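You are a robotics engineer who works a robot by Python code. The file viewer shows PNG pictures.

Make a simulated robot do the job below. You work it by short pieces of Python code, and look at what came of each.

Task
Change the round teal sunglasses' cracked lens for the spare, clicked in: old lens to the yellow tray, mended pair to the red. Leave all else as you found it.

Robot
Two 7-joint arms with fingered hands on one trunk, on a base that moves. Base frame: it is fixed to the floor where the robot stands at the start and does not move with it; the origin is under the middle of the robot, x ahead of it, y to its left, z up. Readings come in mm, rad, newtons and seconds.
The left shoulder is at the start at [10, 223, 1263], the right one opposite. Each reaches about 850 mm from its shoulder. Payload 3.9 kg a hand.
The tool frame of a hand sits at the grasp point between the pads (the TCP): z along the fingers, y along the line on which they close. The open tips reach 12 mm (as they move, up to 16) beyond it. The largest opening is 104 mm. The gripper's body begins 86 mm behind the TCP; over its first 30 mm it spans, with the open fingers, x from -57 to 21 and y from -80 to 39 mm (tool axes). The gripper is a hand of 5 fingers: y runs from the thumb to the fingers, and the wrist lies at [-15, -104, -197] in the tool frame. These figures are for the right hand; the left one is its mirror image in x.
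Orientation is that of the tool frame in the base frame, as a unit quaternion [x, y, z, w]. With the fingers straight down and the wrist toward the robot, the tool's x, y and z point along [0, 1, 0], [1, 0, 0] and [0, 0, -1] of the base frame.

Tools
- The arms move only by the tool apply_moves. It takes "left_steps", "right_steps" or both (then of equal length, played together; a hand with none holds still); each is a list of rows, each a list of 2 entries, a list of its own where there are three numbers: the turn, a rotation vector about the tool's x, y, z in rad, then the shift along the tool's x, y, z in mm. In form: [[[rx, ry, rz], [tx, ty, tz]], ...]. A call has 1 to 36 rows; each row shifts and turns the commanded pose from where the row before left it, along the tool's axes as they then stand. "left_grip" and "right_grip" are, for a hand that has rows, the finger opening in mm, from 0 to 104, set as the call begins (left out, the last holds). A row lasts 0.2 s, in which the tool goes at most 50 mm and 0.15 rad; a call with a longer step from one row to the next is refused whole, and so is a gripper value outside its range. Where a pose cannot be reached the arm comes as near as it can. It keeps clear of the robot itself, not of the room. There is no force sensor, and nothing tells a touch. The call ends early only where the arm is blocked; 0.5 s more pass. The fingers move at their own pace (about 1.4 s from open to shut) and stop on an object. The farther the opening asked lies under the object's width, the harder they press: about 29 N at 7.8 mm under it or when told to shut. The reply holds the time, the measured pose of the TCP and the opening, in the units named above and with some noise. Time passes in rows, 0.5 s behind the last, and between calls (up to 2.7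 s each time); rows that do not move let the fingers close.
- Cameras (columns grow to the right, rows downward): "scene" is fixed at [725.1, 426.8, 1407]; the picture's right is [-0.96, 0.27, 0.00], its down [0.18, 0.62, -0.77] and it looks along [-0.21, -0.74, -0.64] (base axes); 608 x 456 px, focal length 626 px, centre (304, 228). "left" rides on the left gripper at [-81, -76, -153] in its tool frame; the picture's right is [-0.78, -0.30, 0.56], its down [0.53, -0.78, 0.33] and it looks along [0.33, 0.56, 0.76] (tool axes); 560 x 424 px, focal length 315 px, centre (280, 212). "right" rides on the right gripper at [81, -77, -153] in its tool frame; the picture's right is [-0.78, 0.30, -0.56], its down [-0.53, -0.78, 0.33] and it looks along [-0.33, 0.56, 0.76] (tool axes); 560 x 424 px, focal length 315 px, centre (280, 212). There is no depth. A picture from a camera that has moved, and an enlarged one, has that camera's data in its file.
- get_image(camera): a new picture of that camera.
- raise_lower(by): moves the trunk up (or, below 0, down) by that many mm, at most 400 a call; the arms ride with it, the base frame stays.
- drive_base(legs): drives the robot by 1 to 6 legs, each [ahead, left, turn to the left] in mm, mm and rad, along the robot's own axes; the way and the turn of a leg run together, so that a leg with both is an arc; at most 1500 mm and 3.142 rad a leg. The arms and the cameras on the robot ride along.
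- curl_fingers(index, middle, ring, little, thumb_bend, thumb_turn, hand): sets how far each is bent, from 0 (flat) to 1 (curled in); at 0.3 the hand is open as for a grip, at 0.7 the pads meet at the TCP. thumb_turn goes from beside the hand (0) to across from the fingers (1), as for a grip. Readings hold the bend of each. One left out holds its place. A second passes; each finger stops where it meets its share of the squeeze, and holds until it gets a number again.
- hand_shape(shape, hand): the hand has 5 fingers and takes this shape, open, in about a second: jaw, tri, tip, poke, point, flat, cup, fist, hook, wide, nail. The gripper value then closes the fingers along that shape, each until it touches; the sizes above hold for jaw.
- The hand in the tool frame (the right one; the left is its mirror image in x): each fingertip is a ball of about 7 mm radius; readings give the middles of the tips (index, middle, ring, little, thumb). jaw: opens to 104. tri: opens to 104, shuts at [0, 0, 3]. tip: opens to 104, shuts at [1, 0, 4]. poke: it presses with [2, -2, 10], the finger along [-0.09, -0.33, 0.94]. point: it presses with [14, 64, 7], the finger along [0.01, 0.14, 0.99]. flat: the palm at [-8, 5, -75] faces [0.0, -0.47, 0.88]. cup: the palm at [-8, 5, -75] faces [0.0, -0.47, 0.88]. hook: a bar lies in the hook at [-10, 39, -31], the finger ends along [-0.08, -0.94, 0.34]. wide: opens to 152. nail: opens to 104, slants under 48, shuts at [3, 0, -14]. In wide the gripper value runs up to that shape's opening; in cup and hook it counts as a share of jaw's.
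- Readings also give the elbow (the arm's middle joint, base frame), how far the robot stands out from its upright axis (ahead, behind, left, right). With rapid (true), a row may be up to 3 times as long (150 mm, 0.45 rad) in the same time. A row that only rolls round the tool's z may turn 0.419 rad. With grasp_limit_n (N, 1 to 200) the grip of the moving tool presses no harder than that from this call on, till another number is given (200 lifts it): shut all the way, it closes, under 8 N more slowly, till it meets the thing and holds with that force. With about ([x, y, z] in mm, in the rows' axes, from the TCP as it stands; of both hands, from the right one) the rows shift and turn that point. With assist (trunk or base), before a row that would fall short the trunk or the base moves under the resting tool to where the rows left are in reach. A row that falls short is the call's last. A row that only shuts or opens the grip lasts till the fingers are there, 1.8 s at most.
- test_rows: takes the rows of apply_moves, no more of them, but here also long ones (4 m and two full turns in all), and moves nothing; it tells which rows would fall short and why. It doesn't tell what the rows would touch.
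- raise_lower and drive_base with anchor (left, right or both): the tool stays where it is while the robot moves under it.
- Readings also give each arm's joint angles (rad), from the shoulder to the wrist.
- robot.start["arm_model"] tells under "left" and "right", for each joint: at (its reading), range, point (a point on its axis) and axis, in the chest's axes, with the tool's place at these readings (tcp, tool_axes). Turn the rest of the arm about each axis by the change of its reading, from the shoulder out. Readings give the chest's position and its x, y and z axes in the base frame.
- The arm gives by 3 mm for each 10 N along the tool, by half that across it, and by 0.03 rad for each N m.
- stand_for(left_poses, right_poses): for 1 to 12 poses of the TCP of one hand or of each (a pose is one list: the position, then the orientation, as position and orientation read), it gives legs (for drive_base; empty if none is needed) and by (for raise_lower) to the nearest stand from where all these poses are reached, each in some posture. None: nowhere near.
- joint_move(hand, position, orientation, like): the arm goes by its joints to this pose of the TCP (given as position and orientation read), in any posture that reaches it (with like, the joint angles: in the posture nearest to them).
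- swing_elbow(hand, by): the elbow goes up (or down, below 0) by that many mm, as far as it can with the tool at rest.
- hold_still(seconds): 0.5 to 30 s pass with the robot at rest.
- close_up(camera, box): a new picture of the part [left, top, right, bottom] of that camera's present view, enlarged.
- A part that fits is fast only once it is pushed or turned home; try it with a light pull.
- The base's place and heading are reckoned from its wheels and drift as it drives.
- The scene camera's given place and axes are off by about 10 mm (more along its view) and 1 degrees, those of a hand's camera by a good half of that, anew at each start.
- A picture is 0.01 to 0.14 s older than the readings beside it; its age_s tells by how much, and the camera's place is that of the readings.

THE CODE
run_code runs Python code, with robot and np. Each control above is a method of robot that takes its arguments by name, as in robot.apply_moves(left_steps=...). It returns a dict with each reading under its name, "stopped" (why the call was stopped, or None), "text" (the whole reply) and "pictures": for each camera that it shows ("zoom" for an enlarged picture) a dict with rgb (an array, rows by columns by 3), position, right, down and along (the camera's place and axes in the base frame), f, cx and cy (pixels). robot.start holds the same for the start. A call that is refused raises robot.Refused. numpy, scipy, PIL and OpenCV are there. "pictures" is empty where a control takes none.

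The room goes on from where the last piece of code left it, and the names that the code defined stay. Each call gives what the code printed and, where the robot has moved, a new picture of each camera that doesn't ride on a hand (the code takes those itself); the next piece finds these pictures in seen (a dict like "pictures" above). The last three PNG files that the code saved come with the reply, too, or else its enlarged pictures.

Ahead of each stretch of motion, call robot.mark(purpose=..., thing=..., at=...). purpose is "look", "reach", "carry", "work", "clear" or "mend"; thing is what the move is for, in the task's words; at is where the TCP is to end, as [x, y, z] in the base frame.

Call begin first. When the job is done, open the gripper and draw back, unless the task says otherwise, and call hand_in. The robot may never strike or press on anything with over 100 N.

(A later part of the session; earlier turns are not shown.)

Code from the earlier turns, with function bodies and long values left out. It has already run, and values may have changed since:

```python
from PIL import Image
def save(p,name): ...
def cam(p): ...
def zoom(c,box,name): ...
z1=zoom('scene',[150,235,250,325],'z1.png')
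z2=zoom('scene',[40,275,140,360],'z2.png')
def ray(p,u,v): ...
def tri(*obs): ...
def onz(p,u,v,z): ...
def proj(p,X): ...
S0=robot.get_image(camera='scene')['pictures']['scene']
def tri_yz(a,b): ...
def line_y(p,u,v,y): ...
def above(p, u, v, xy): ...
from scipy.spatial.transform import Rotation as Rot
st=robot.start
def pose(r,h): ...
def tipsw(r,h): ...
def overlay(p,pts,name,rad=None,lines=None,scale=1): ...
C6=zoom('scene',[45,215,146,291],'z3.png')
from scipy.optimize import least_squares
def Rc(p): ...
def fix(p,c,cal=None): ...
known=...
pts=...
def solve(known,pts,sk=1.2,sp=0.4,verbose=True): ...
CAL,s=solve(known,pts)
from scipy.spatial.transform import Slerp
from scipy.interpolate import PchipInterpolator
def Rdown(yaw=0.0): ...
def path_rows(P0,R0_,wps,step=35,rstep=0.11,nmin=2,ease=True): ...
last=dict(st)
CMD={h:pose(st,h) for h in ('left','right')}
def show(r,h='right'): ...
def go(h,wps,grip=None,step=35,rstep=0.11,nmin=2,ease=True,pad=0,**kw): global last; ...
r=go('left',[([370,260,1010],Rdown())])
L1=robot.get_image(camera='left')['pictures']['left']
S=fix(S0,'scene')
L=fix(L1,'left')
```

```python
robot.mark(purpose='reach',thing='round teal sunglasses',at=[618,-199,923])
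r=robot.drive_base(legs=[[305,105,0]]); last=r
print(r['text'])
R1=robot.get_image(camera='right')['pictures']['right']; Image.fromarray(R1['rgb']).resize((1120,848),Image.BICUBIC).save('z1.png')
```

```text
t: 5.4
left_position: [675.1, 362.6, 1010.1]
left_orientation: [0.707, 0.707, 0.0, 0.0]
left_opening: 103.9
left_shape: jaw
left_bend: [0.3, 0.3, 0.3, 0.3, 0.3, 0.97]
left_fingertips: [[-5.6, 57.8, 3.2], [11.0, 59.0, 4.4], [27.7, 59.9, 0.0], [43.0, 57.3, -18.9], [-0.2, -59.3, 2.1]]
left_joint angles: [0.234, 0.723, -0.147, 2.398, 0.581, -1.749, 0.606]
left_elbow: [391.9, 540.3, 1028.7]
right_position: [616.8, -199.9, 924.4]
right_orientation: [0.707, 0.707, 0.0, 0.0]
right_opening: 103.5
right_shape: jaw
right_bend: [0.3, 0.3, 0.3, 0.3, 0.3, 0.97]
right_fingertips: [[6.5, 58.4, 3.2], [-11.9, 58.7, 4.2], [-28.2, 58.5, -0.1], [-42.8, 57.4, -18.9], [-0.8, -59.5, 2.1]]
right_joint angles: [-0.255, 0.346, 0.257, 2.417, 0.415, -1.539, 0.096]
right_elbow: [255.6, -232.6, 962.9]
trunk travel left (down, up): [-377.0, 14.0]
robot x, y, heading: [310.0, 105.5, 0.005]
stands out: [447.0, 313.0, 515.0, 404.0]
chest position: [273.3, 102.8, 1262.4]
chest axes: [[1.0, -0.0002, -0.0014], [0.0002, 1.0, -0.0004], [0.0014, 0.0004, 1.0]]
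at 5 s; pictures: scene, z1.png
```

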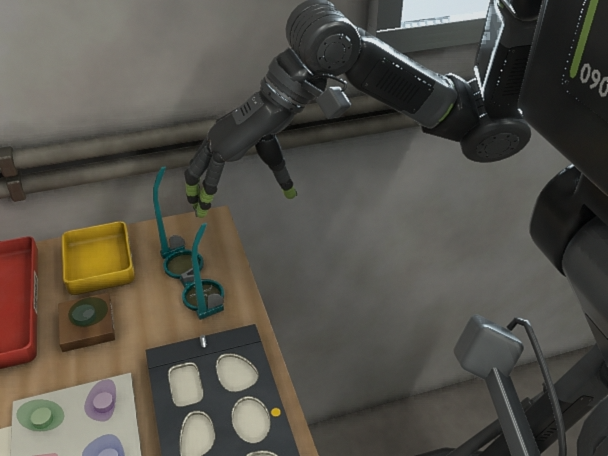

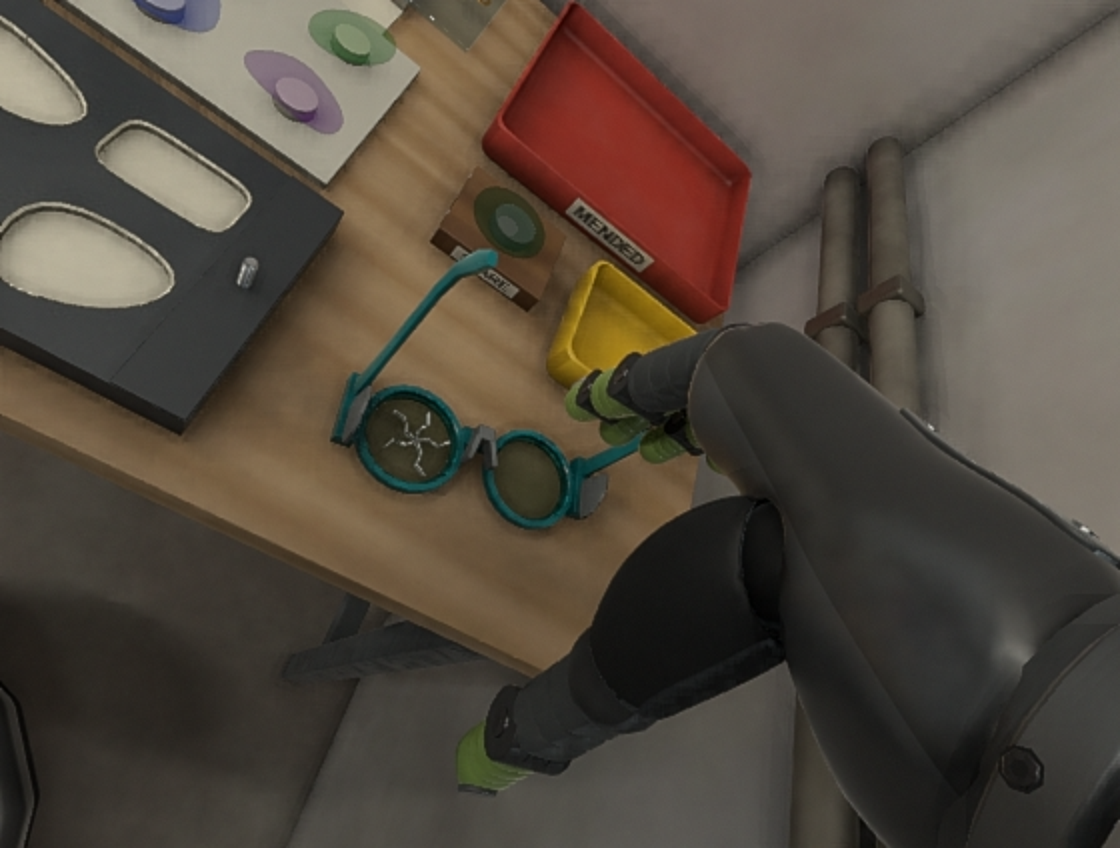

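```python
r1=r
D1=zoom('right',[160,180,253,250],'z1.png')
D2=zoom('right',[222,202,315,272],'z2.png')
D3=zoom('right',[205,82,298,158],'z3.png')
for n in ['z1.png','z2.png','z3.png']:
    a=np.array(Image.open(n)).astype(float); a=(255*(a/255)**0.65).astype(np.uint8); Image.fromarray(a).resize((1120,848),Image.BICUBIC).save(n)
```

```text
at 5 s; pictures: z1.png, z2.png, z3.png
```

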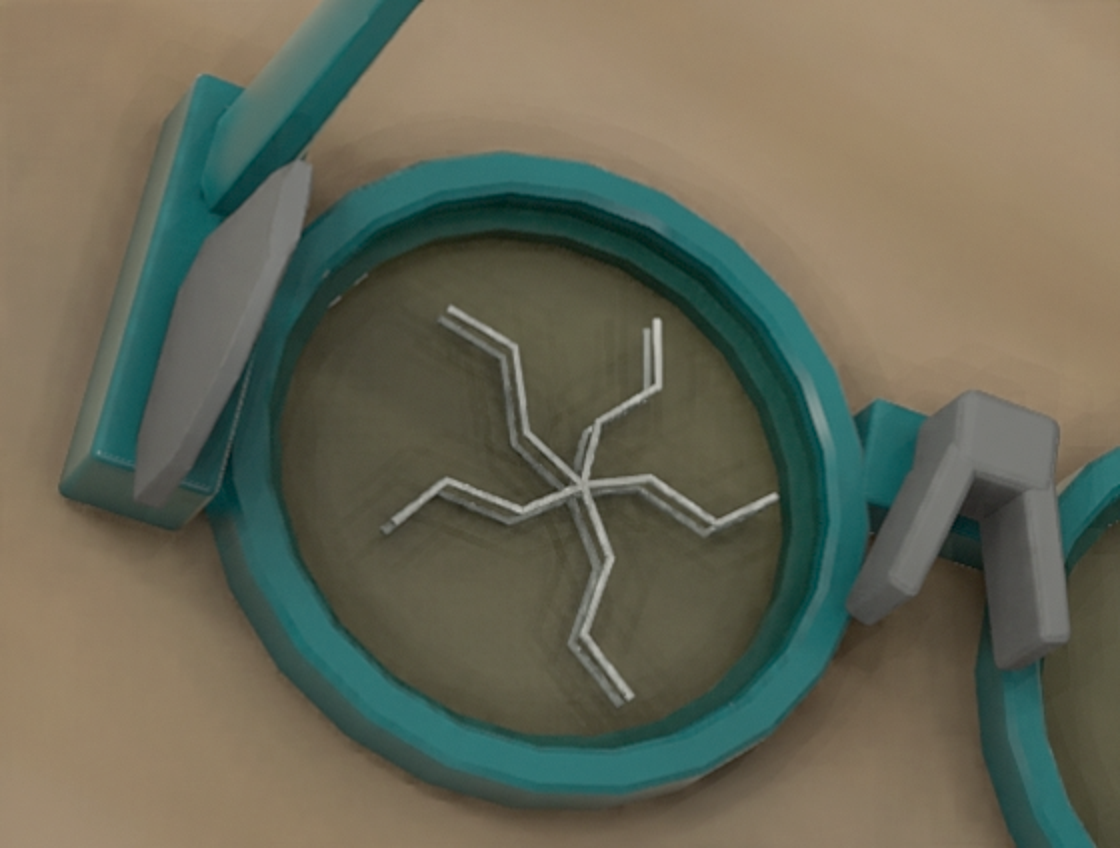

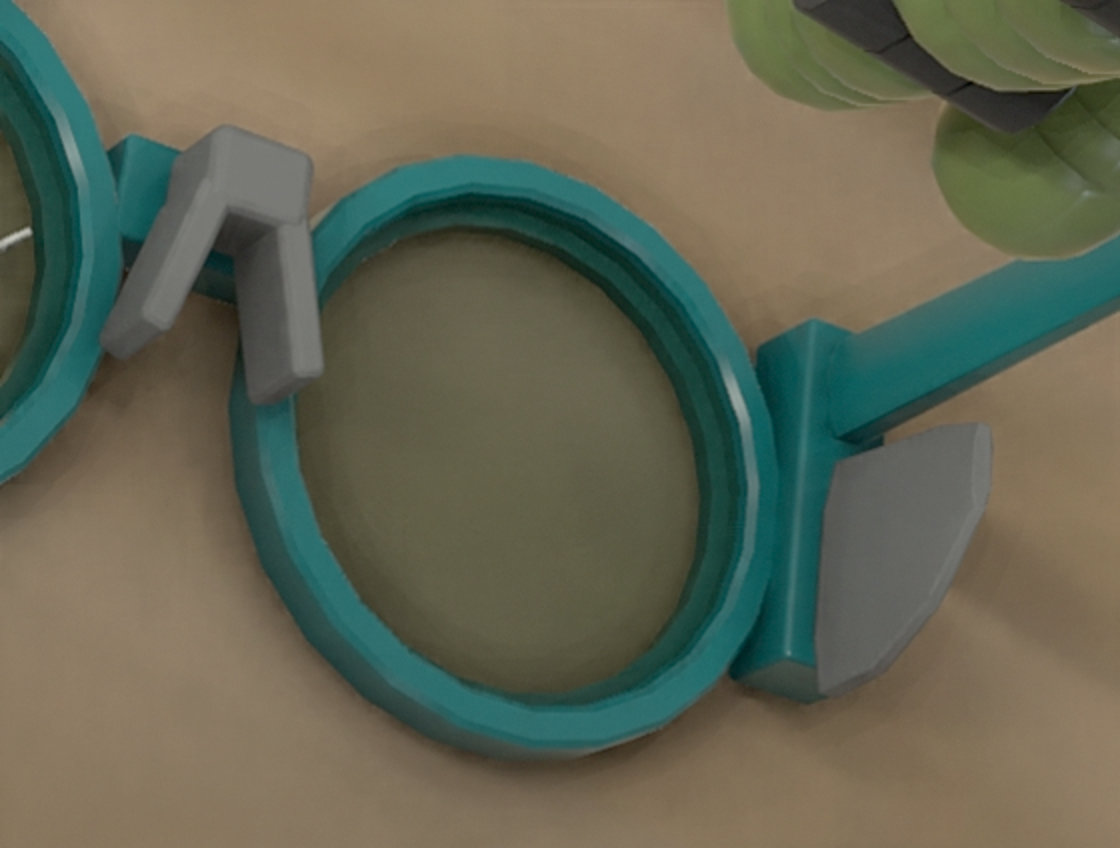

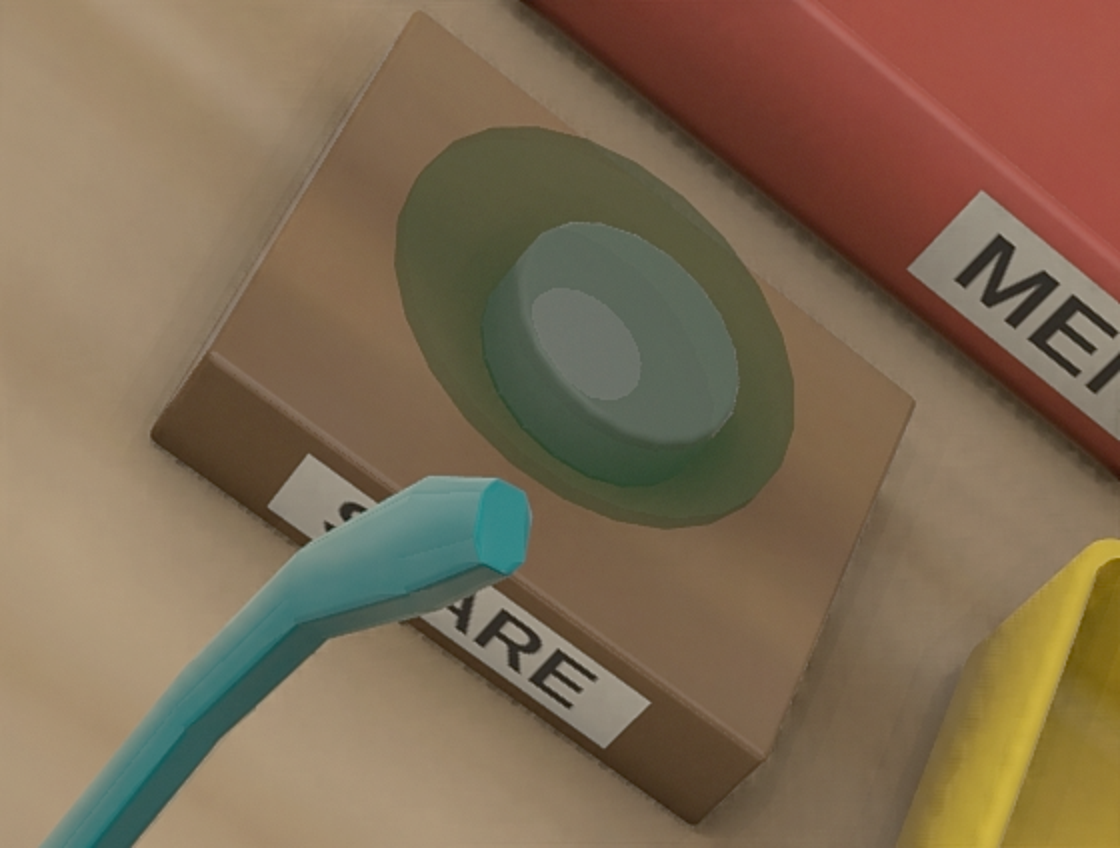

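```python
def stack(c,box,n=6):
    ps=[robot.close_up(camera=c,box=box)['pictures']['zoom'] for _ in range(n)]
    p=dict(ps[0]); p['rgb']=np.mean([q['rgb'].astype(float) for q in ps],0); print(np.abs(ps[0]['rgb'].astype(float)-ps[-1]['rgb']).mean())
    return p
def view(p,name,crop=None,scale=2,gam=0.65,gain=1.0,grid=False):
    a=p['rgb'].astype(float)
    if crop: a=a[crop[1]:crop[3],crop[0]:crop[2]]
    a=(255*np.clip(a*gain/255,0,1)**gam).astype(np.uint8)
    Image.fromarray(a).resize((a.shape[1]*scale,a.shape[0]*scale),Image.BICUBIC).save(name)
E1=stack('right',[175,187,237,249],3)
view(E1,'z1.png',scale=2,gain=2.2,gam=0.7)
E2=stack('right',[205,190,235,213],3); view(E2,'z2.png',scale=2,gain=2.5,gam=0.7)
E3=stack('scene',[178,275,228,313],3); view(E3,'z3.png',scale=2,gain=2.2,gam=0.7)
```

```text
11.857443283917341
6.748226920485175
0.7991124672976301
at 5 s; pictures: z1.png, z2.png, z3.png
```

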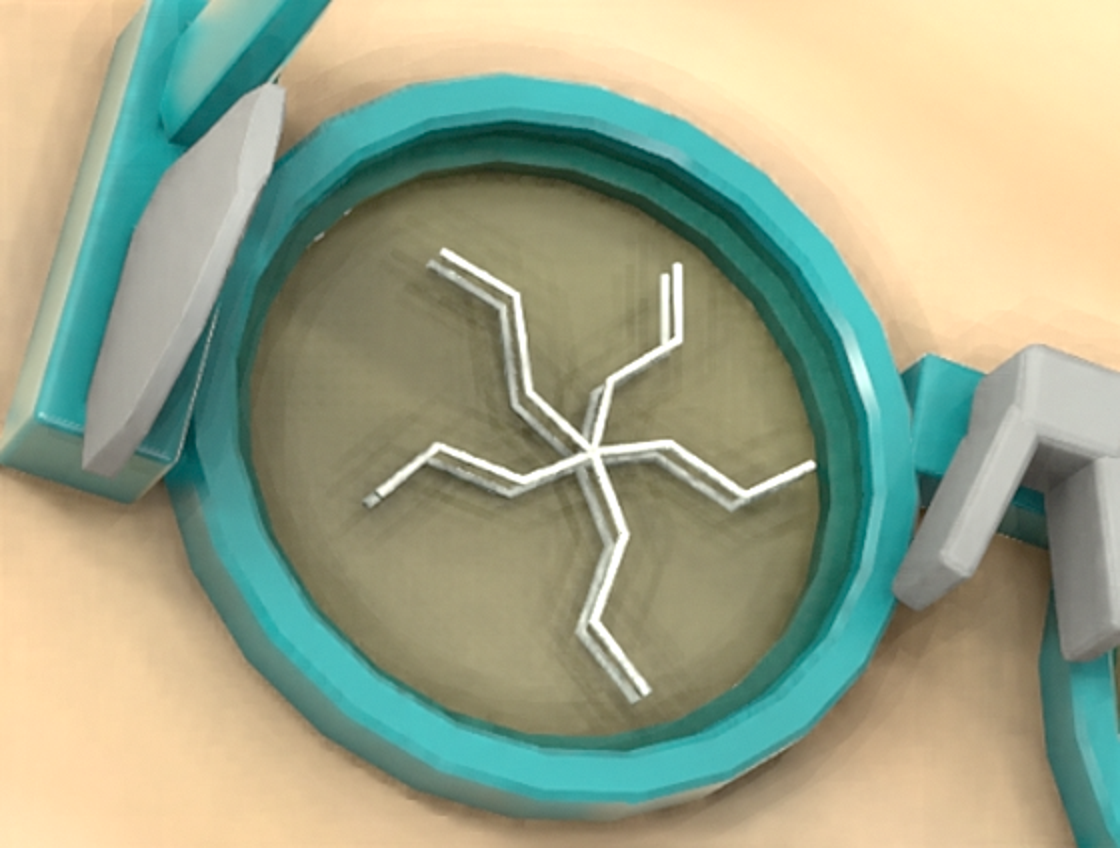

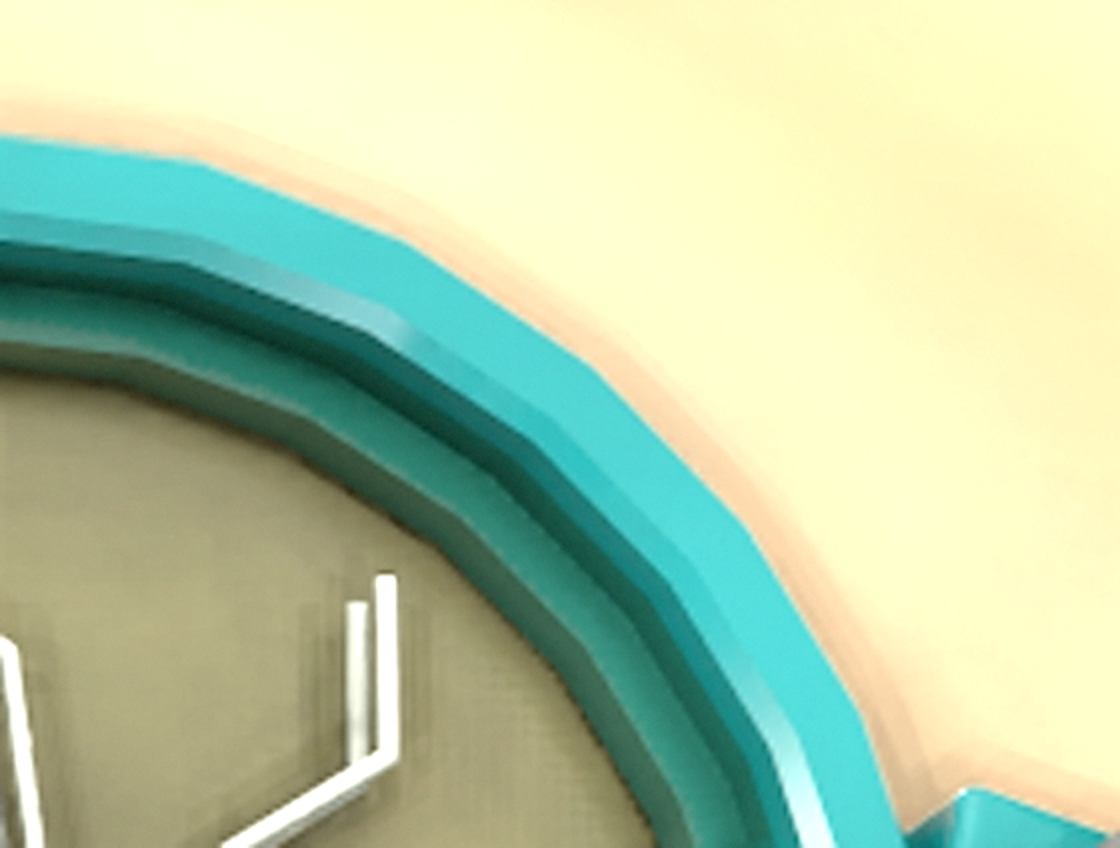

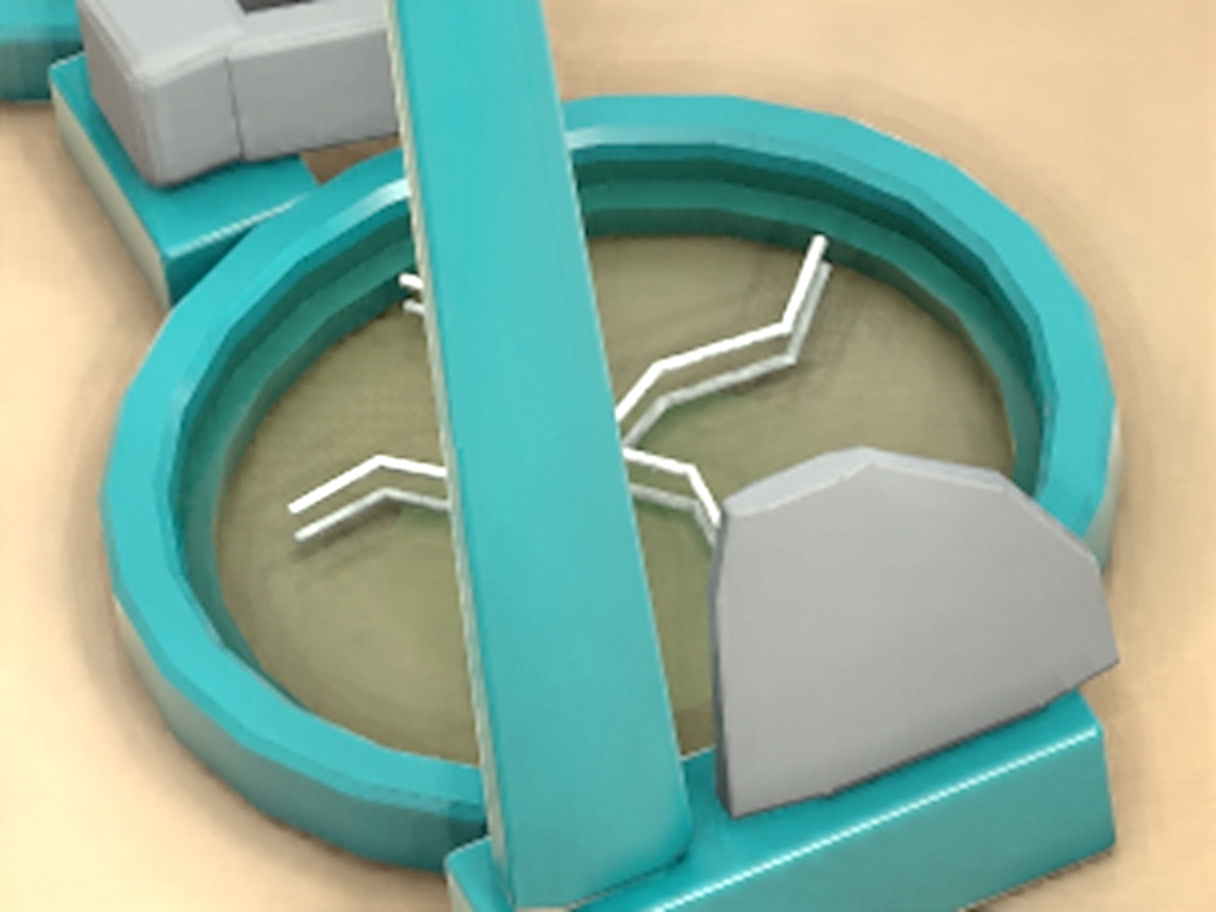

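```python
def circfit(P):
    P=np.array(P)[:,:2]; A=np.c_[2*P,np.ones(len(P))]; s=np.linalg.lstsq(A,(P**2).sum(1),rcond=None)[0]
    r=np.sqrt(s[2]+s[0]**2+s[1]**2); return s[:2].round(2),round(r,2),(np.linalg.norm(P-s[:2],axis=1)-r).round(1)
def ring(p,c,px,z,sc=2):
    q=fix(p,c); out=[]
    for u,v in px:
        o,d=ray(q,u/sc,v/sc); out.append(o+d*(z-o[2])/d[2])
    return np.array(out)
outer_top=[(510,73),(600,85),(690,122),(770,175),(835,245),(885,330),(913,420),(330,125),(410,88)]
inner_top=[(520,122),(600,135),(680,172),(745,222),(800,285),(840,360),(862,440),(862,520),(845,600),(805,670),(745,722),(670,748),(590,752),(500,735),(410,700),(335,640),(280,560),(245,470),(238,380),(255,290),(300,210),(365,155),(440,128)]
ledge_low=[(510,172),(600,188),(680,230),(745,290),(790,360),(813,440),(812,520),(790,605),(735,685),(660,728),(580,738),(420,182),(350,215),(290,275),(255,350)]
for n,px,zs in [('outer',outer_top,[804]),('inner',inner_top,[804,803]),('ledge',ledge_low,[800,799,798,797])]:
    for z in zs: print(n,z,circfit(ring(E1,'right',px,z)))
spare=[(520,127),(600,143),(680,197),(745,265),(783,335),(794,400),(785,465),(750,508),(680,528),(600,515),(520,470),(455,410),(410,330),(394,260),(405,200),(450,145)]
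for z in (826,829): print('spare',z,circfit(ring(D3,'right',spare,z)))
pad=[(590,222),(660,243),(715,300),(738,370),(720,420),(670,445),(600,425),(540,365),(518,300),(535,243)]
print('pad',circfit(ring(D3,'right',pad,825)))
print('contact',circfit(ring(D3,'right',[(565,288),(610,308),(640,365),(615,400),(565,378),(532,320)],825)))
sp2=[(188,215),(200,180),(235,148),(280,127),(330,120),(372,130),(396,155),(400,185),(385,220),(350,250),(300,270),(255,276),(215,265),(195,245)]
for z in (826,829): print('spare scene',z,circfit(ring(z2,'scene',sp2,z,1)))
print('pad scene',circfit(ring(z2,'scene',[(208,215),(225,180),(270,160),(310,162),(332,190),(322,220),(285,243),(240,246)],825,1)))
print('contact scene',circfit(ring(z2,'scene',[(268,210),(285,190),(310,184),(326,198),(315,220),(290,228)],825,1)))
```

```text
outer 804 (array([ 688.16, -169.2 ]), np.float64(27.6), array([ 0.1,  0.1, -0.1,  0. , -0. , -0. ,  0.1, -0. , -0. ]))
inner 804 (array([ 687.38, -168.91]), np.float64(24.04), array([ 0.2,  0.2, -0.1, -0.3, -0.3, -0.4, -0.3, -0.3,  0.2,  0.5,  0.7,
        0.3, -0.2, -0.4, -0.1, -0. , -0.3, -0.2, -0.3, -0.1,  0.3,  0.4,
        0.3]))
inner 803 (array([ 687.92, -169.09]), np.float64(24.13), array([ 0.2,  0.2, -0.1, -0.3, -0.3, -0.4, -0.3, -0.3,  0.2,  0.5,  0.7,
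        0.3, -0.2, -0.4, -0.1, -0. , -0.3, -0.2, -0.3, -0.1,  0.3,  0.4,
        0.3]))
ledge 800 (array([ 687.42, -168.9 ]), np.float64(21.9), array([-0.1,  0.1,  0.1,  0.1,  0.1, -0.1, -0.4, -0.2,  0.3,  0.3, -0.1,
       -0. , -0. , -0.1, -0. ]))
ledge 799 (array([ 687.94, -169.08]), np.float64(21.98), array([-0.1,  0.1,  0.1,  0.1,  0.1, -0.1, -0.5, -0.2,  0.3,  0.3, -0.1,
       -0. , -0. , -0.1, -0. ]))
ledge 798 (array([ 688.47, -169.26]), np.float64(22.06), array([-0.1,  0.1,  0.1,  0.1,  0.1, -0.1, -0.5, -0.2,  0.3,  0.3, -0.1,
       -0. , -0. , -0.1, -0. ]))
ledge 797 (array([ 688.99, -169.44]), np.float64(22.14), array([-0.1,  0.1,  0.1,  0.1,  0.1, -0.1, -0.5, -0.2,  0.3,  0.3, -0.1,
       -0. , -0. , -0.1, -0. ]))
spare 826 (array([ 830.52, -155.75]), np.float64(24.45), array([-0.1,  0.4, -0. ,  0.3,  0.3, -0.2, -0.2, -0.2, -0.4,  0. ,  0.2,
        0.6,  0.2, -0. , -0.5, -0.5]))
spare 829 (array([ 827.11, -155.31]), np.float64(24.16), array([-0.1,  0.4, -0. ,  0.3,  0.3, -0.2, -0.1, -0.2, -0.4,  0. ,  0.2,
        0.6,  0.2, -0. , -0.5, -0.5]))
pad (array([ 833.77, -158.75]), np.float64(13.82), array([-0.3,  0.6,  0.4, -0.2, -0.7, -0.1,  0.5,  0.4, -0.2, -0.5]))
contact (array([ 828.21, -155.45]), np.float64(6.58), array([ 0.1, -0. , -0.2,  0.3, -0.2,  0. ]))
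spare scene 826 (array([ 835.12, -151.66]), np.float64(24.03), array([-0.3, -0.2, -0.5, -0.2,  0.4,  0.6,  0.1, -0.3, -0.2, -0.4, -0.3,
        0.5,  0.6,  0.1]))
spare scene 829 (array([ 834.58, -148.63]), np.float64(23.9), array([-0.3, -0.2, -0.5, -0.2,  0.4,  0.6,  0.1, -0.3, -0.2, -0.4, -0.3,
        0.5,  0.6,  0.1]))
pad scene (array([ 840.74, -152.12]), np.float64(14.03), array([-0.1,  0.3, -0.1,  0. , -0.3,  0.3,  0.1, -0.2]))
contact scene (array([ 834.77, -149.26]), np.float64(6.68), array([-0.1, -0.1,  0.3, -0.2,  0. ,  0.1]))
at 5 s; pictures: none, as the robot has not moved
```

```python
AM=st['arm_model']
def fk(h,q):
    m=AM[h]; T=np.eye(4); pts=[]
    for i in range(7):
        p=np.array(m['point'][i]);a=np.array(m['axis'][i]);a=a/np.linalg.norm(a)
        pts.append((T@np.r_[p,1])[:3])
        Ri=Rot.from_rotvec(a*(q[i]-m['at'][i])).as_matrix(); Ti=np.eye(4);Ti[:3,:3]=Ri;Ti[:3,3]=p-Ri@p; T=T@Ti
    return (T@np.r_[m['tcp'],1])[:3],T[:3,:3]@np.array(m['tool_axes']).T,np.array(pts)
def chest(r): return np.array(r['chest position']),np.array(r['chest axes']).T
for h in ('left','right'):
    c,Cx=chest(last); P,R_,pp=fk(h,last[h+'_joint angles']); print(h,c+Cx@P,last[h+'_position'],c+Cx@pp[3],last[h+'_elbow'])
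def ik_track(h,q,ch,P,R,n=30):
    c,Cx=ch; q=np.array(q,float); P0,R0_,_=fk(h,q); P1=Cx.T@(np.array(P)-c); R1_=Cx.T@R
    w=Rot.from_matrix(R1_@R0_.T).as_rotvec(); rg=np.array(AM[h]['range'])
    for k in list(np.linspace(0,1,n))+[1]*10:
        Pt=P0+k*(P1-P0);Rt=Rot.from_rotvec(k*w).as_matrix()@R0_
        p,r_,_=fk(h,q); e=np.r_[Pt-p,200*Rot.from_matrix(Rt@r_.T).as_rotvec()]
        J=np.zeros((6,7))
        for i in range(7):
            d=q.copy();d[i]+=1e-4;p2,r2,_=fk(h,d);J[:,i]=np.r_[p2-p,200*Rot.from_matrix(r2@r_.T).as_rotvec()]/1e-4
        q=np.clip(q+J.T@np.linalg.solve(J@J.T+25*np.eye(6),e),rg[:,0],rg[:,1])
    p,r_,pp=fk(h,q); return q,np.linalg.norm(p-P1),c+Cx@pp[3],c+Cx@pp[5]
print(ik_track('left',st['left_joint angles'],chest(st),[370,260,1010],Rdown()))
F1=zoom('scene',[45,285,125,355],'z1.png'); view(F1,'z1.png',gain=1.8)
F2=zoom('right',[235,0,385,200],'z2.png'); view(F2,'z2.png',gain=1.3)
F3=zoom('scene',[175,150,305,230],'z3.png'); view(F3,'z3.png',gain=1.5)
```

```text
left [ 674.16022329  363.68211753 1010.89076662] [675.1, 362.6, 1010.1] [ 389.80892312  540.98958556 1026.14729518] [391.9, 540.3, 1028.7]
right [ 616.04393502 -199.84747557  923.84437618] [616.8, -199.9, 924.4] [ 254.29377768 -235.59058848  961.99352917] [255.6, -232.6, 962.9]
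(array([ 0.22447404,  0.73353488, -0.15303361,  2.40154573,  0.58047733,
       -1.73570501,  0.61718908]), np.float64(6.355287432313019e-14), array([  84.31058349,  440.2802323 , 1029.17193055]), array([ 265.5813331 ,  275.04447498, 1207.20024729]))
at 5 s; pictures: z1.png, z2.png, z3.png
```

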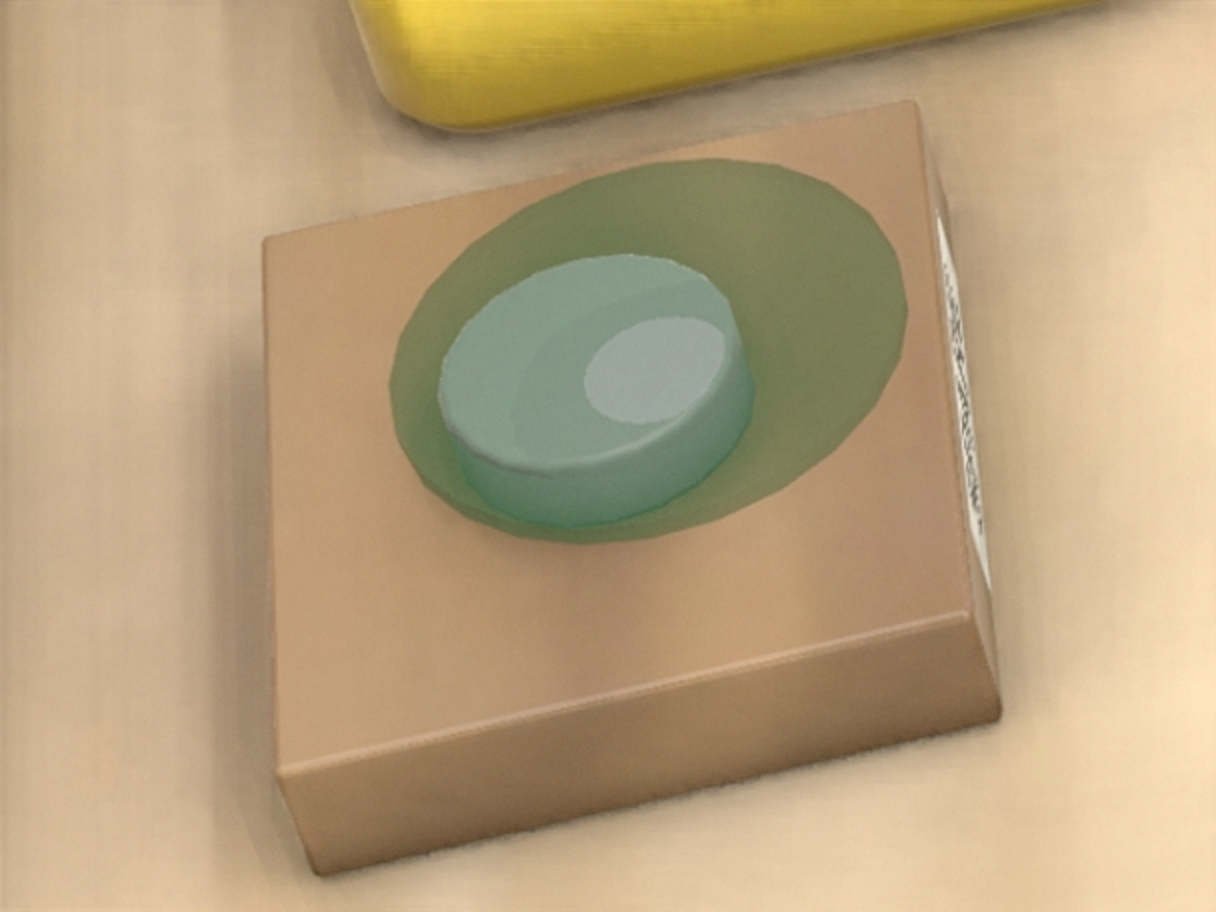

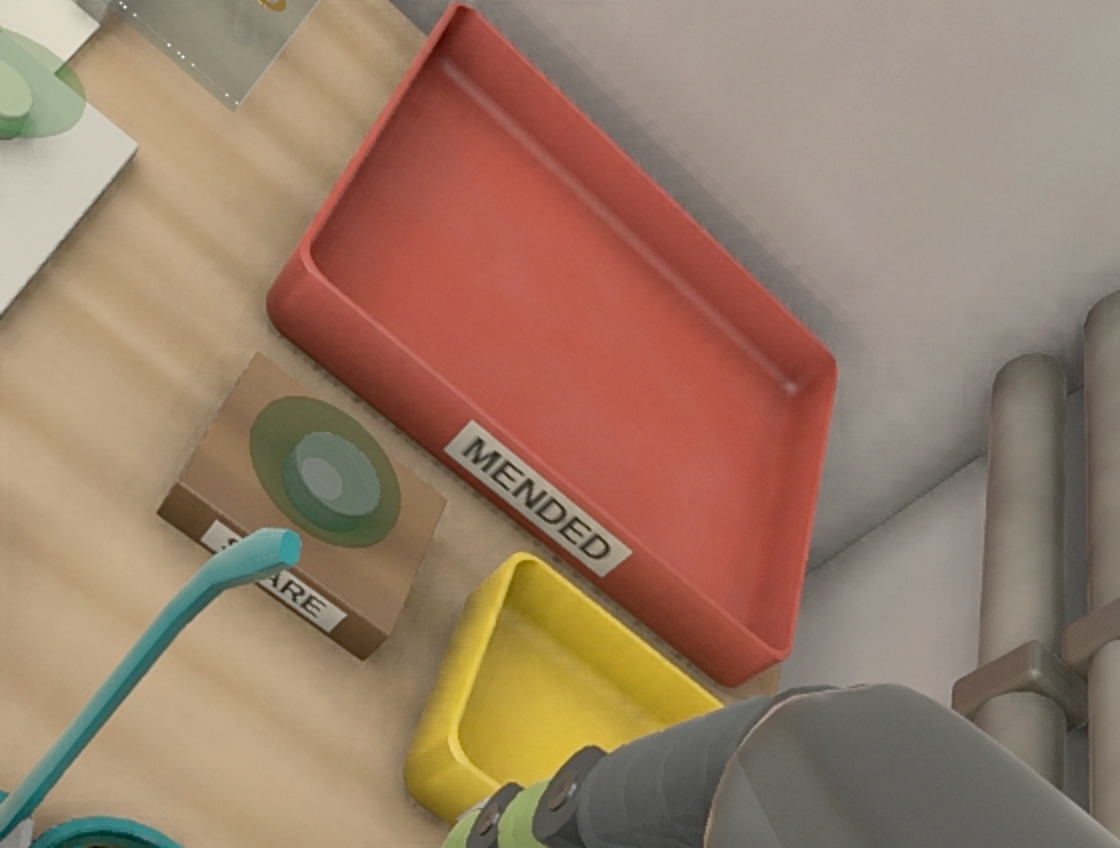

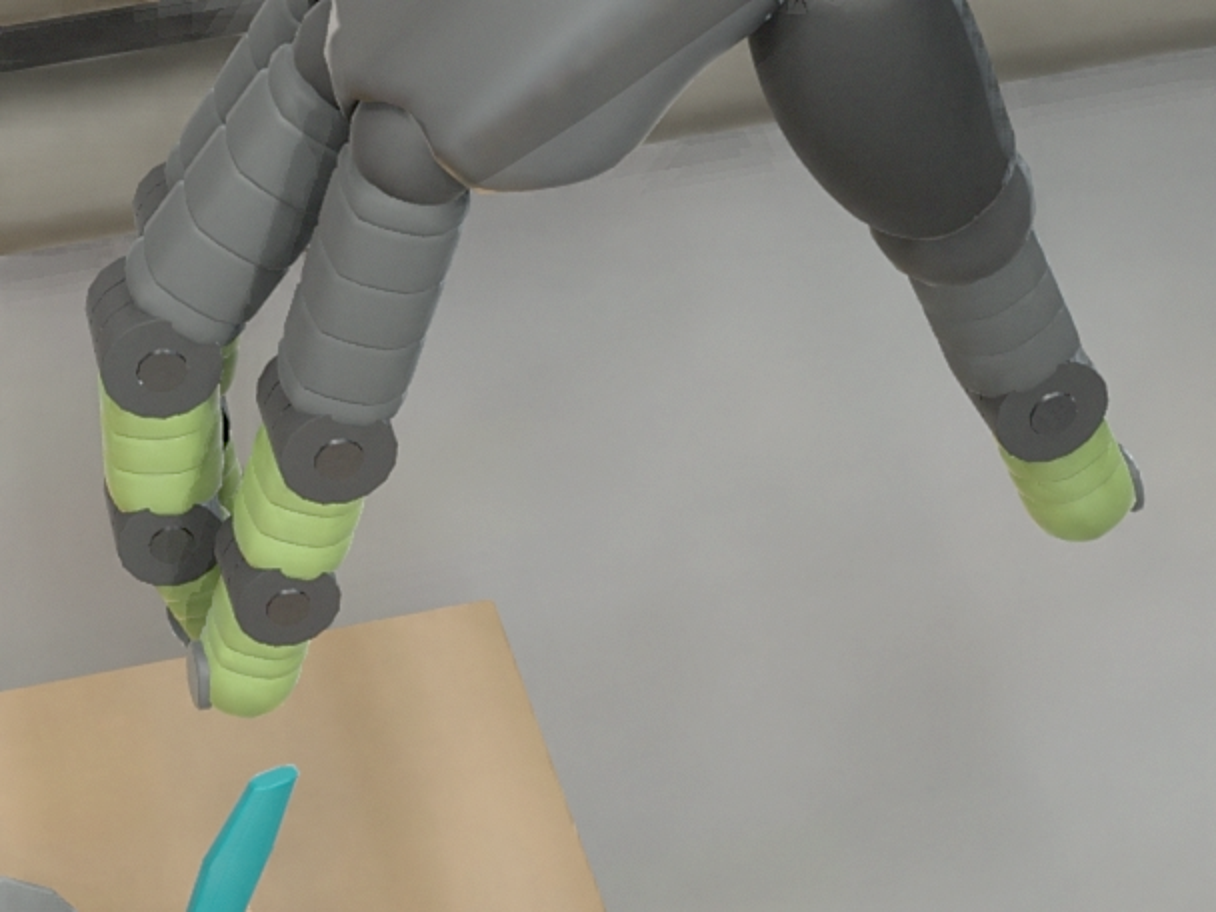

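```python
def ob(c,p,u,v,stage,sc=1): return (c,p,u/sc,v/sc,stage)
KN=[(c,p,u,v,0,X) for c,p,u,v,X in known]
t1=tipsw(r1,'right')
KN+=[('scene',F3,253/2,670/2,1,t1[0]),('scene',F3,1078/2,488/2,1,t1[4])]
PT={n:[(c,p,u,v,0) for c,p,u,v in o] for n,o in pts.items()}
def add(n,*o): PT.setdefault(n,[]).extend(o)
Sx=lambda p,u,v,sc=2: ob('scene',p,u,v,0,sc)
Rx=lambda p,u,v,sc=2,s=1: ob('right',p,u,v,s,sc)
add('b_nl',Rx(D3,212,354),Sx(F1,968,614)); add('b_fl',Rx(D3,419,10),Sx(F1,277,772)); add('b_fr',Rx(D3,915,403),Sx(F1,264,238))
add('b_nr',Rx(D3,765,758),Sx(F1,915,99)); add('b_nl0',Rx(D3,151,435),Sx(F1,1001,716))
for n,a,b in [('cE1',(624,537),(660,370)),('cE2',(596,623),(787,325)),('cE3',(647,692),(822,238)),('cC2',(516,295),(380,460)),('cC3',(443,250),(292,510)),('cB3',(678,265),(403,279)),('cD1',(522,483),(692,468))]:
    add(n,Rx(E1,*a),Sx(E3,*b))
add('crack',Rx(E1,593,452))
del PT['blkL']; del PT['blkR']
add('eL_top',Rx(D1,97,457),Sx(E3,1098,727)); add('eL_bot',Rx(D1,59,490),Sx(E3,1114,848)); add('eL_topt',Rx(D1,202,74),Sx(z1,301,405,1))
add('eR_topt',Rx(D2,813,321),Sx(z1,112,99,1))
add('tipL',Rx(D3,502,526),Sx(F3,273,777))
add('r_nl',Rx(F2,307,255),Sx(S0,29,347,1)); add('r_nr',Rx(F2,788,652),Sx(S0,33,238,1))
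add('y_fl',Rx(F2,520,555),Sx(C6,120,395,1)); add('y_nl',Rx(F2,452,745),Sx(C6,519,319,1))
add('clamp',Rx(F2,1035,662)); add('box',Rx(R1,185,417)); add('pin',Rx(R1,249,264))
add('contact',Rx(D3,586,344),Sx(F1,654,370))
def drift(p,d):
    Rz=Rot.from_euler('z',d[2]).as_matrix(); c=np.array([750,-150,0.]); q=dict(p)
    q['position']=Rz@(p['position']-c)+c+[d[0],d[1],0]
    for k in ('right','down','along'): q[k]=Rz@p[k]
    return q
def dpt(X,d):
    Rz=Rot.from_euler('z',d[2]).as_matrix(); c=np.array([750,-150,0.]); return Rz@(X-c)+c+[d[0],d[1],0]
DR={0:np.zeros(3),1:np.zeros(3)}; XP={}
def solve2(cur,show_pts=True,sk=1.0,sp=0.5):
    global CAL,DR,XP
    names=[n for n in PT if len(PT[n])>1]; cs=['scene','right','left']; ss=[s for s in DR if s!=cur]; nb=18+3*len(ss)
    def fx(c,p,s,cal,dr): return drift(fix(p,c,cal),dr[0 if c=='scene' else s])
    x0=np.r_[np.concatenate([CAL[c] for c in cs]),np.concatenate([DR[s] for s in ss]),np.concatenate([tri(*[(fx(c,p,s,CAL,DR),u,v) for c,p,u,v,s in PT[n]])[0] for n in names])]
    def err(p,u,v,X):
        d=np.array(X)-p['position']; return (proj(p,X)-[u,v])*(d@p['along'])/p['f']
    def un(x):
        dr={s:x[18+3*i:21+3*i] for i,s in enumerate(ss)}; dr[cur]=np.zeros(3)
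        return {c:x[6*i:6*i+6] for i,c in enumerate(cs)},dr
    def f(x):
        cal,dr=un(x); r=[]; cache={}
        def g(c,p,s):
            k=(id(p),s)
            if k not in cache: cache[k]=fx(c,p,s,cal,dr)
            return cache[k]
        for c in cs:
            s=1 if c=='scene' else .6
            r+=list(cal[c][:3]/(0.012*s))+list(cal[c][3:]/(8*s))
        for s in ss: r+=list(dr[s]/[10,10,0.015])
        for c,p,u,v,s,X in KN: r+=list(err(g(c,p,s),u,v,dpt(X,dr[s]))/sk)
        for i,n in enumerate(names):
            for c,p,u,v,s in PT[n]: r+=list(err(g(c,p,s),u,v,x[nb+3*i:nb+3+3*i])/(sp*(1 if p['f']>700 else 2.5)))
        return np.array(r)
    s_=least_squares(f,x0,x_scale='jac',loss='soft_l1',f_scale=2); x=s_.x
    sd=np.sqrt(np.diag(np.linalg.inv(s_.jac.T@s_.jac))); CAL,DR=un(x)
    print('cost',round(s_.cost,1),'n',len(s_.fun)-len(x))
    for c in cs: print(c,np.degrees(CAL[c][:3]).round(2),CAL[c][3:].round(1))
    print({s:DR[s].round(3) for s in DR})
    k=18+3*len(ss); print('known res',s_.fun[k:k+2*len(KN)].round(1)); k+=2*len(KN)
    for i,n in enumerate(names):
        XP[n]=x[nb+3*i:nb+3+3*i]; m=2*len(PT[n])
        if show_pts: print(n,XP[n].round(1),sd[nb+3*i:nb+3+3*i].round(1),'res',np.abs(s_.fun[k:k+m]).max().round(1))
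        k+=m
solve2(1)
```

```text
cost 120.3 n 64
scene [0.15 0.42 0.16] [-2.4  3.8 -7.8]
right [0.91 0.14 0.43] [ 4.8 -0.3 -5.7]
left [0.09 0.23 0.26] [-1.5 -3.6 -0.1]
{0: array([-4.303, -2.926,  0.007]), 1: array([0., 0., 0.])}
known res [-0.3  0.3  0.4 -0.3 -0.6 -0.6  0.1  0.5  0.   0.2 -0.7 -0.6  0.4  0.2
  0.2  0.9 -0.2  0.3 -0.3 -0.1 -0.3  0.1 -1.1 -0.2  0.6 -0.2]
clamp [ 911.4 -384.4  882.9] [1.8 2.7 2.2] res 2.6
ynr [ 779.2 -321.7  827.2] [1.2 1.8 1.9] res 0.9
yfr [ 862.6 -319.6  826.9] [1.6 2.3 2.2] res 0.8
tc [ 620.5 -354.3  800.6] [1.5 1.8 2. ] res 0.6
crack [ 688.3 -170.3  803.5] [0.8 1.2 1.6] res 2.3
dot [641.1  44.  818.3] [1.5 1.5 2. ] res 0.2
pin [702.8 -67.8 833.9] [1.4 1.2 1.9] res 1.0
box [635.4 -85.1 817.3] [1.1 1.2 2. ] res 1.0
b_nl [ 806.6 -124.3  814.5] [1.3 1.2 1.6] res 0.3
b_fl [ 869.2 -122.2  814.5] [1.7 1.3 1.8] res 0.3
b_fr [ 871.2 -193.1  814.3] [1.7 1.6 1.9] res 0.0
b_nr [ 808.2 -194.7  814.8] [1.3 1.4 1.8] res 0.1
b_nl0 [ 806.3 -124.   800. ] [1.3 1.2 1.7] res 0.3
cE1 [ 684.8 -176.1  802.9] [0.8 1.1 1.6] res 0.3
cE2 [ 677.4 -177.   803.5] [0.8 1.1 1.6] res 0.3
cE3 [ 674.4 -182.4  804.4] [0.7 1.1 1.6] res 0.3
cC2 [ 698.6 -165.6  808.6] [2.3 2.4 2.2] res 13.5
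cC3 [ 703.  -164.5  807. ] [3.3 3.3 2.7] res 24.9
cB3 [ 697.4 -168.   820.4] [1.  1.2 1.6] res 2.4
cD1 [ 684.2 -167.8  803. ] [0.8 1.1 1.6] res 0.1
eL_top [ 666.6 -136.9  808.7] [0.7 1.  1.5] res 0.3
eL_bot [ 666.6 -136.3  799.8] [0.8 1.  1.5] res 0.5
eL_topt [ 699.2 -128.1  809.4] [0.8 1.  1.5] res 0.3
eR_topt [ 732.5 -257.2  808.7] [1.  1.6 1.9] res 0.2
tipL [ 677.5 -139.2  946. ] [0.8 0.9 1. ] res 0.0
r_nl [ 901.4 -117.5  826.9] [2.2 1.8 2.3] res 0.9
r_nr [ 904.8 -322.   828.8] [2.4 3.1 2.8] res 1.4
y_fl [ 860.7 -219.7  826.4] [1.6 2.1 2.2] res 1.6
y_nl [ 774.9 -218.8  828.4] [1.1 1.9 2. ] res 0.6
contact [ 832.7 -155.1  823.6] [1.4 1.3 1.7] res 0.1
at 5 s; pictures: none, as the robot has not moved
```

```python
for n in ('cC2','cC3','cB3'): del PT[n]
for n,a,b in [('cB2',(678,343),(380,460)),('cB3',(678,265),(292,510)),('cA3',(814,465),(403,279))]: add(n,Rx(E1,*a),Sx(E3,*b))
PT['crack']=[o for o in PT['crack'] if o[0]=='right']
solve2(1)
def W(p,c,s=None):
    s=0 if c=='scene' else (max(DR) if s is None else s)
    return drift(fix(p,c),DR[s])
def ring2(q,px,z,sc=2):
    out=[]
    for u,v in px:
        o,d=ray(q,u/sc,v/sc); out.append(o+d*(z-o[2])/d[2])
    return np.array(out)
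spF=[(389,385),(400,335),(432,280),(482,232),(545,192),(612,168),(685,158),(765,163),(825,180),(870,212),(898,258),(907,310),(900,350),(872,400),(835,450),(780,490),(715,522),(640,540),(565,543),(490,525),(430,487),(397,435)]
padF=[(440,390),(455,335),(500,292),(560,263),(630,254),(690,265),(728,300),(742,345),(715,395),(660,440),(590,467),(520,470),(462,442)]
for z in (823,825,827,829): print(z,'spare',circfit(ring2(W(D3,'right'),spare,z))[:2],circfit(ring2(W(F1,'scene'),spF,z))[:2],'pad',circfit(ring2(W(D3,'right'),pad,z))[:2],circfit(ring2(W(F1,'scene'),padF,z))[:2])
print(circfit(ring2(W(F1,'scene'),spF,827))[2])
outE3=[(100,500),(120,405),(165,320),(245,235),(600,97),(725,96),(850,120),(960,175),(1040,245),(1095,325),(1117,410)]
for z in (804,805,806,807): print(z,'rim',circfit(ring2(W(E1,'right'),outer_top,z))[:2],circfit(ring2(W(E3,'scene'),outE3,z))[:2])
```

```text
cost 20.1 n 62
scene [0.09 0.42 0.16] [-2.5  2.9 -9. ]
right [0.68 0.17 0.54] [ 4.7 -1.2 -6.3]
left [0.1  0.22 0.24] [-1.5 -3.6 -0. ]
{0: array([-4.303, -2.724,  0.007]), 1: array([0., 0., 0.])}
known res [-0.2  0.4  0.4 -0.3 -0.8 -0.7  0.1  0.4  0.   0.1 -0.7 -0.7  0.4  0.1
  0.1  0.8  0.1  0.1 -0.3 -0.1 -0.3  0.1 -0.7 -0.2  0.9 -0.1]
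clamp [ 912.7 -386.4  881.6] [1.8 2.7 2.3] res 2.4
ynr [ 780.  -323.1  826. ] [1.3 1.9 2. ] res 1.0
yfr [ 863.7 -321.3  825.5] [1.6 2.3 2.3] res 0.7
tc [ 620.8 -355.4  799.7] [1.5 2.  2.1] res 0.6
crack [ 689.3 -171.1  802.5] [1.3 1.2 2.5] res 0.5
dot [641.3  44.2 818.1] [1.6 1.6 2. ] res 0.2
pin [703.2 -67.6 833.6] [1.5 1.2 1.9] res 1.0
box [635.5 -84.8 817.2] [1.2 1.3 2. ] res 1.0
b_nl [ 807.3 -124.7  813.7] [1.5 1.2 1.6] res 0.2
b_fl [ 870.1 -122.8  813.5] [1.8 1.3 1.8] res 0.2
b_fr [ 872.3 -194.1  813.1] [1.8 1.6 1.9] res 0.1
b_nr [ 809.  -195.5  813.8] [1.4 1.4 1.8] res 0.1
b_nl0 [ 807.  -124.4  799.1] [1.5 1.2 1.7] res 0.2
cE1 [ 685.1 -176.4  802.1] [0.9 1.1 1.6] res 0.1
cE2 [ 677.6 -177.3  802.8] [0.9 1.1 1.6] res 0.1
cE3 [ 674.6 -182.7  803.6] [0.8 1.1 1.6] res 0.1
cD1 [ 684.5 -168.   802.4] [0.9 1.1 1.6] res 0.3
eL_top [ 666.8 -136.9  808.3] [0.9 1.  1.5] res 0.1
eL_bot [ 666.9 -136.3  799.3] [0.9 1.  1.5] res 0.1
eL_topt [ 699.5 -128.1  808.9] [1.  1.  1.5] res 0.0
eR_topt [ 733.  -258.3  807.4] [1.1 1.6 1.9] res 0.6
tipL [ 677.8 -139.1  946. ] [0.8 0.9 1. ] res 0.1
r_nl [ 902.5 -118.2  825.8] [2.4 1.7 2.3] res 0.9
r_nr [ 906.2 -324.1  827. ] [2.5 3.1 2.8] res 1.4
y_fl [ 861.7 -220.9  825.2] [1.7 2.1 2.2] res 1.7
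y_nl [ 775.6 -219.7  827.5] [1.2 1.8 2. ] res 0.4
contact [ 833.5 -155.7  822.7] [1.6 1.3 1.7] res 0.1
cB2 [ 701.2 -173.3  802.4] [0.9 1.1 1.6] res 0.2
cB3 [ 706.5 -170.4  802.9] [1.  1.1 1.6] res 0.1
cA3 [ 698.  -186.5  803.2] [0.9 1.1 1.7] res 0.1
823 spare (array([ 836.83, -156.19]), np.float64(24.98)) (array([ 833.82, -158.98]), np.float64(24.77)) pad (array([ 838.96, -159.09]), np.float64(14.07)) (array([ 839.44, -158.48]), np.float64(14.07))
825 spare (array([ 834.53, -155.9 ]), np.float64(24.79)) (array([ 833.44, -156.97]), np.float64(24.69)) pad (array([ 836.64, -158.79]), np.float64(13.96)) (array([ 839.04, -156.47]), np.float64(14.03))
827 spare (array([ 832.23, -155.61]), np.float64(24.6)) (array([ 833.06, -154.96]), np.float64(24.6)) pad (array([ 834.32, -158.48]), np.float64(13.85)) (array([ 838.64, -154.46]), np.float64(13.98))
829 spare (array([ 829.93, -155.33]), np.float64(24.41)) (array([ 832.68, -152.95]), np.float64(24.52)) pad (array([ 832.01, -158.17]), np.float64(13.75)) (array([ 838.24, -152.46]), np.float64(13.93))
[-0.6 -0.3  0.1  0.3  0.7  0.7  0.2 -0.1 -0.  -0.3 -0.6 -0.5 -0.4 -0.5
  0.4  0.5  0.8  0.6  0.4 -0.2 -0.6 -0.8]
804 rim (array([ 689.76, -168.82]), np.float64(27.58)) (array([ 689.  , -169.31]), np.float64(27.99))
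805 rim (array([ 689.21, -168.64]), np.float64(27.48)) (array([ 689.05, -168.32]), np.float64(27.94))
806 rim (array([ 688.67, -168.46]), np.float64(27.38)) (array([ 689.1 , -167.33]), np.float64(27.9))
807 rim (array([ 688.12, -168.28]), np.float64(27.28)) (array([ 689.16, -166.34]), np.float64(27.85))
at 5 s; pictures: none, as the robot has not moved
```

```python
def ellfit(P):
    P=np.array(P)[:,:2]
    def f(x):
        d=P-x[:2]; th=np.arctan2(d[:,1],d[:,0]); return np.hypot(*d.T)-(x[2]+x[3]*np.cos(2*th)+x[4]*np.sin(2*th))
    s=least_squares(f,np.r_[P.mean(0),24,0,0]); x=s.x
    return x[:2].round(2),'r',x[2].round(2),'amp',np.hypot(x[3],x[4]).round(2),'major deg',np.degrees(np.arctan2(x[4],x[3])/2).round(0),'rms',s.fun.std().round(2)
print('spare R',ellfit(ring2(W(D3,'right'),spare,826.5)));print('spare S',ellfit(ring2(W(F1,'scene'),spF,826.5)))
print('rim in R',ellfit(ring2(W(E1,'right'),inner_top,804)));print('ledge R',ellfit(ring2(W(E1,'right'),ledge_low,799.5)))
L2=robot.get_image(camera='left')['pictures']['left']; view(L2,'z1.png',gam=1)
```

```text
spare R (array([ 832.81, -155.7 ]), 'r', np.float64(24.64), 'amp', np.float64(0.43), 'major deg', np.float64(-7.0), 'rms', np.float64(0.19))
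spare S (array([ 833.14, -155.48]), 'r', np.float64(24.6), 'amp', np.float64(0.65), 'major deg', np.float64(-80.0), 'rms', np.float64(0.15))
rim in R (array([ 688.78, -168.57]), 'r', np.float64(24.13), 'amp', np.float64(0.36), 'major deg', np.float64(55.0), 'rms', np.float64(0.18))
ledge R (array([ 689.01, -168.61]), 'r', np.float64(22.07), 'amp', np.float64(0.21), 'major deg', np.float64(8.0), 'rms', np.float64(0.16))
at 5 s; pictures: z1.png
```

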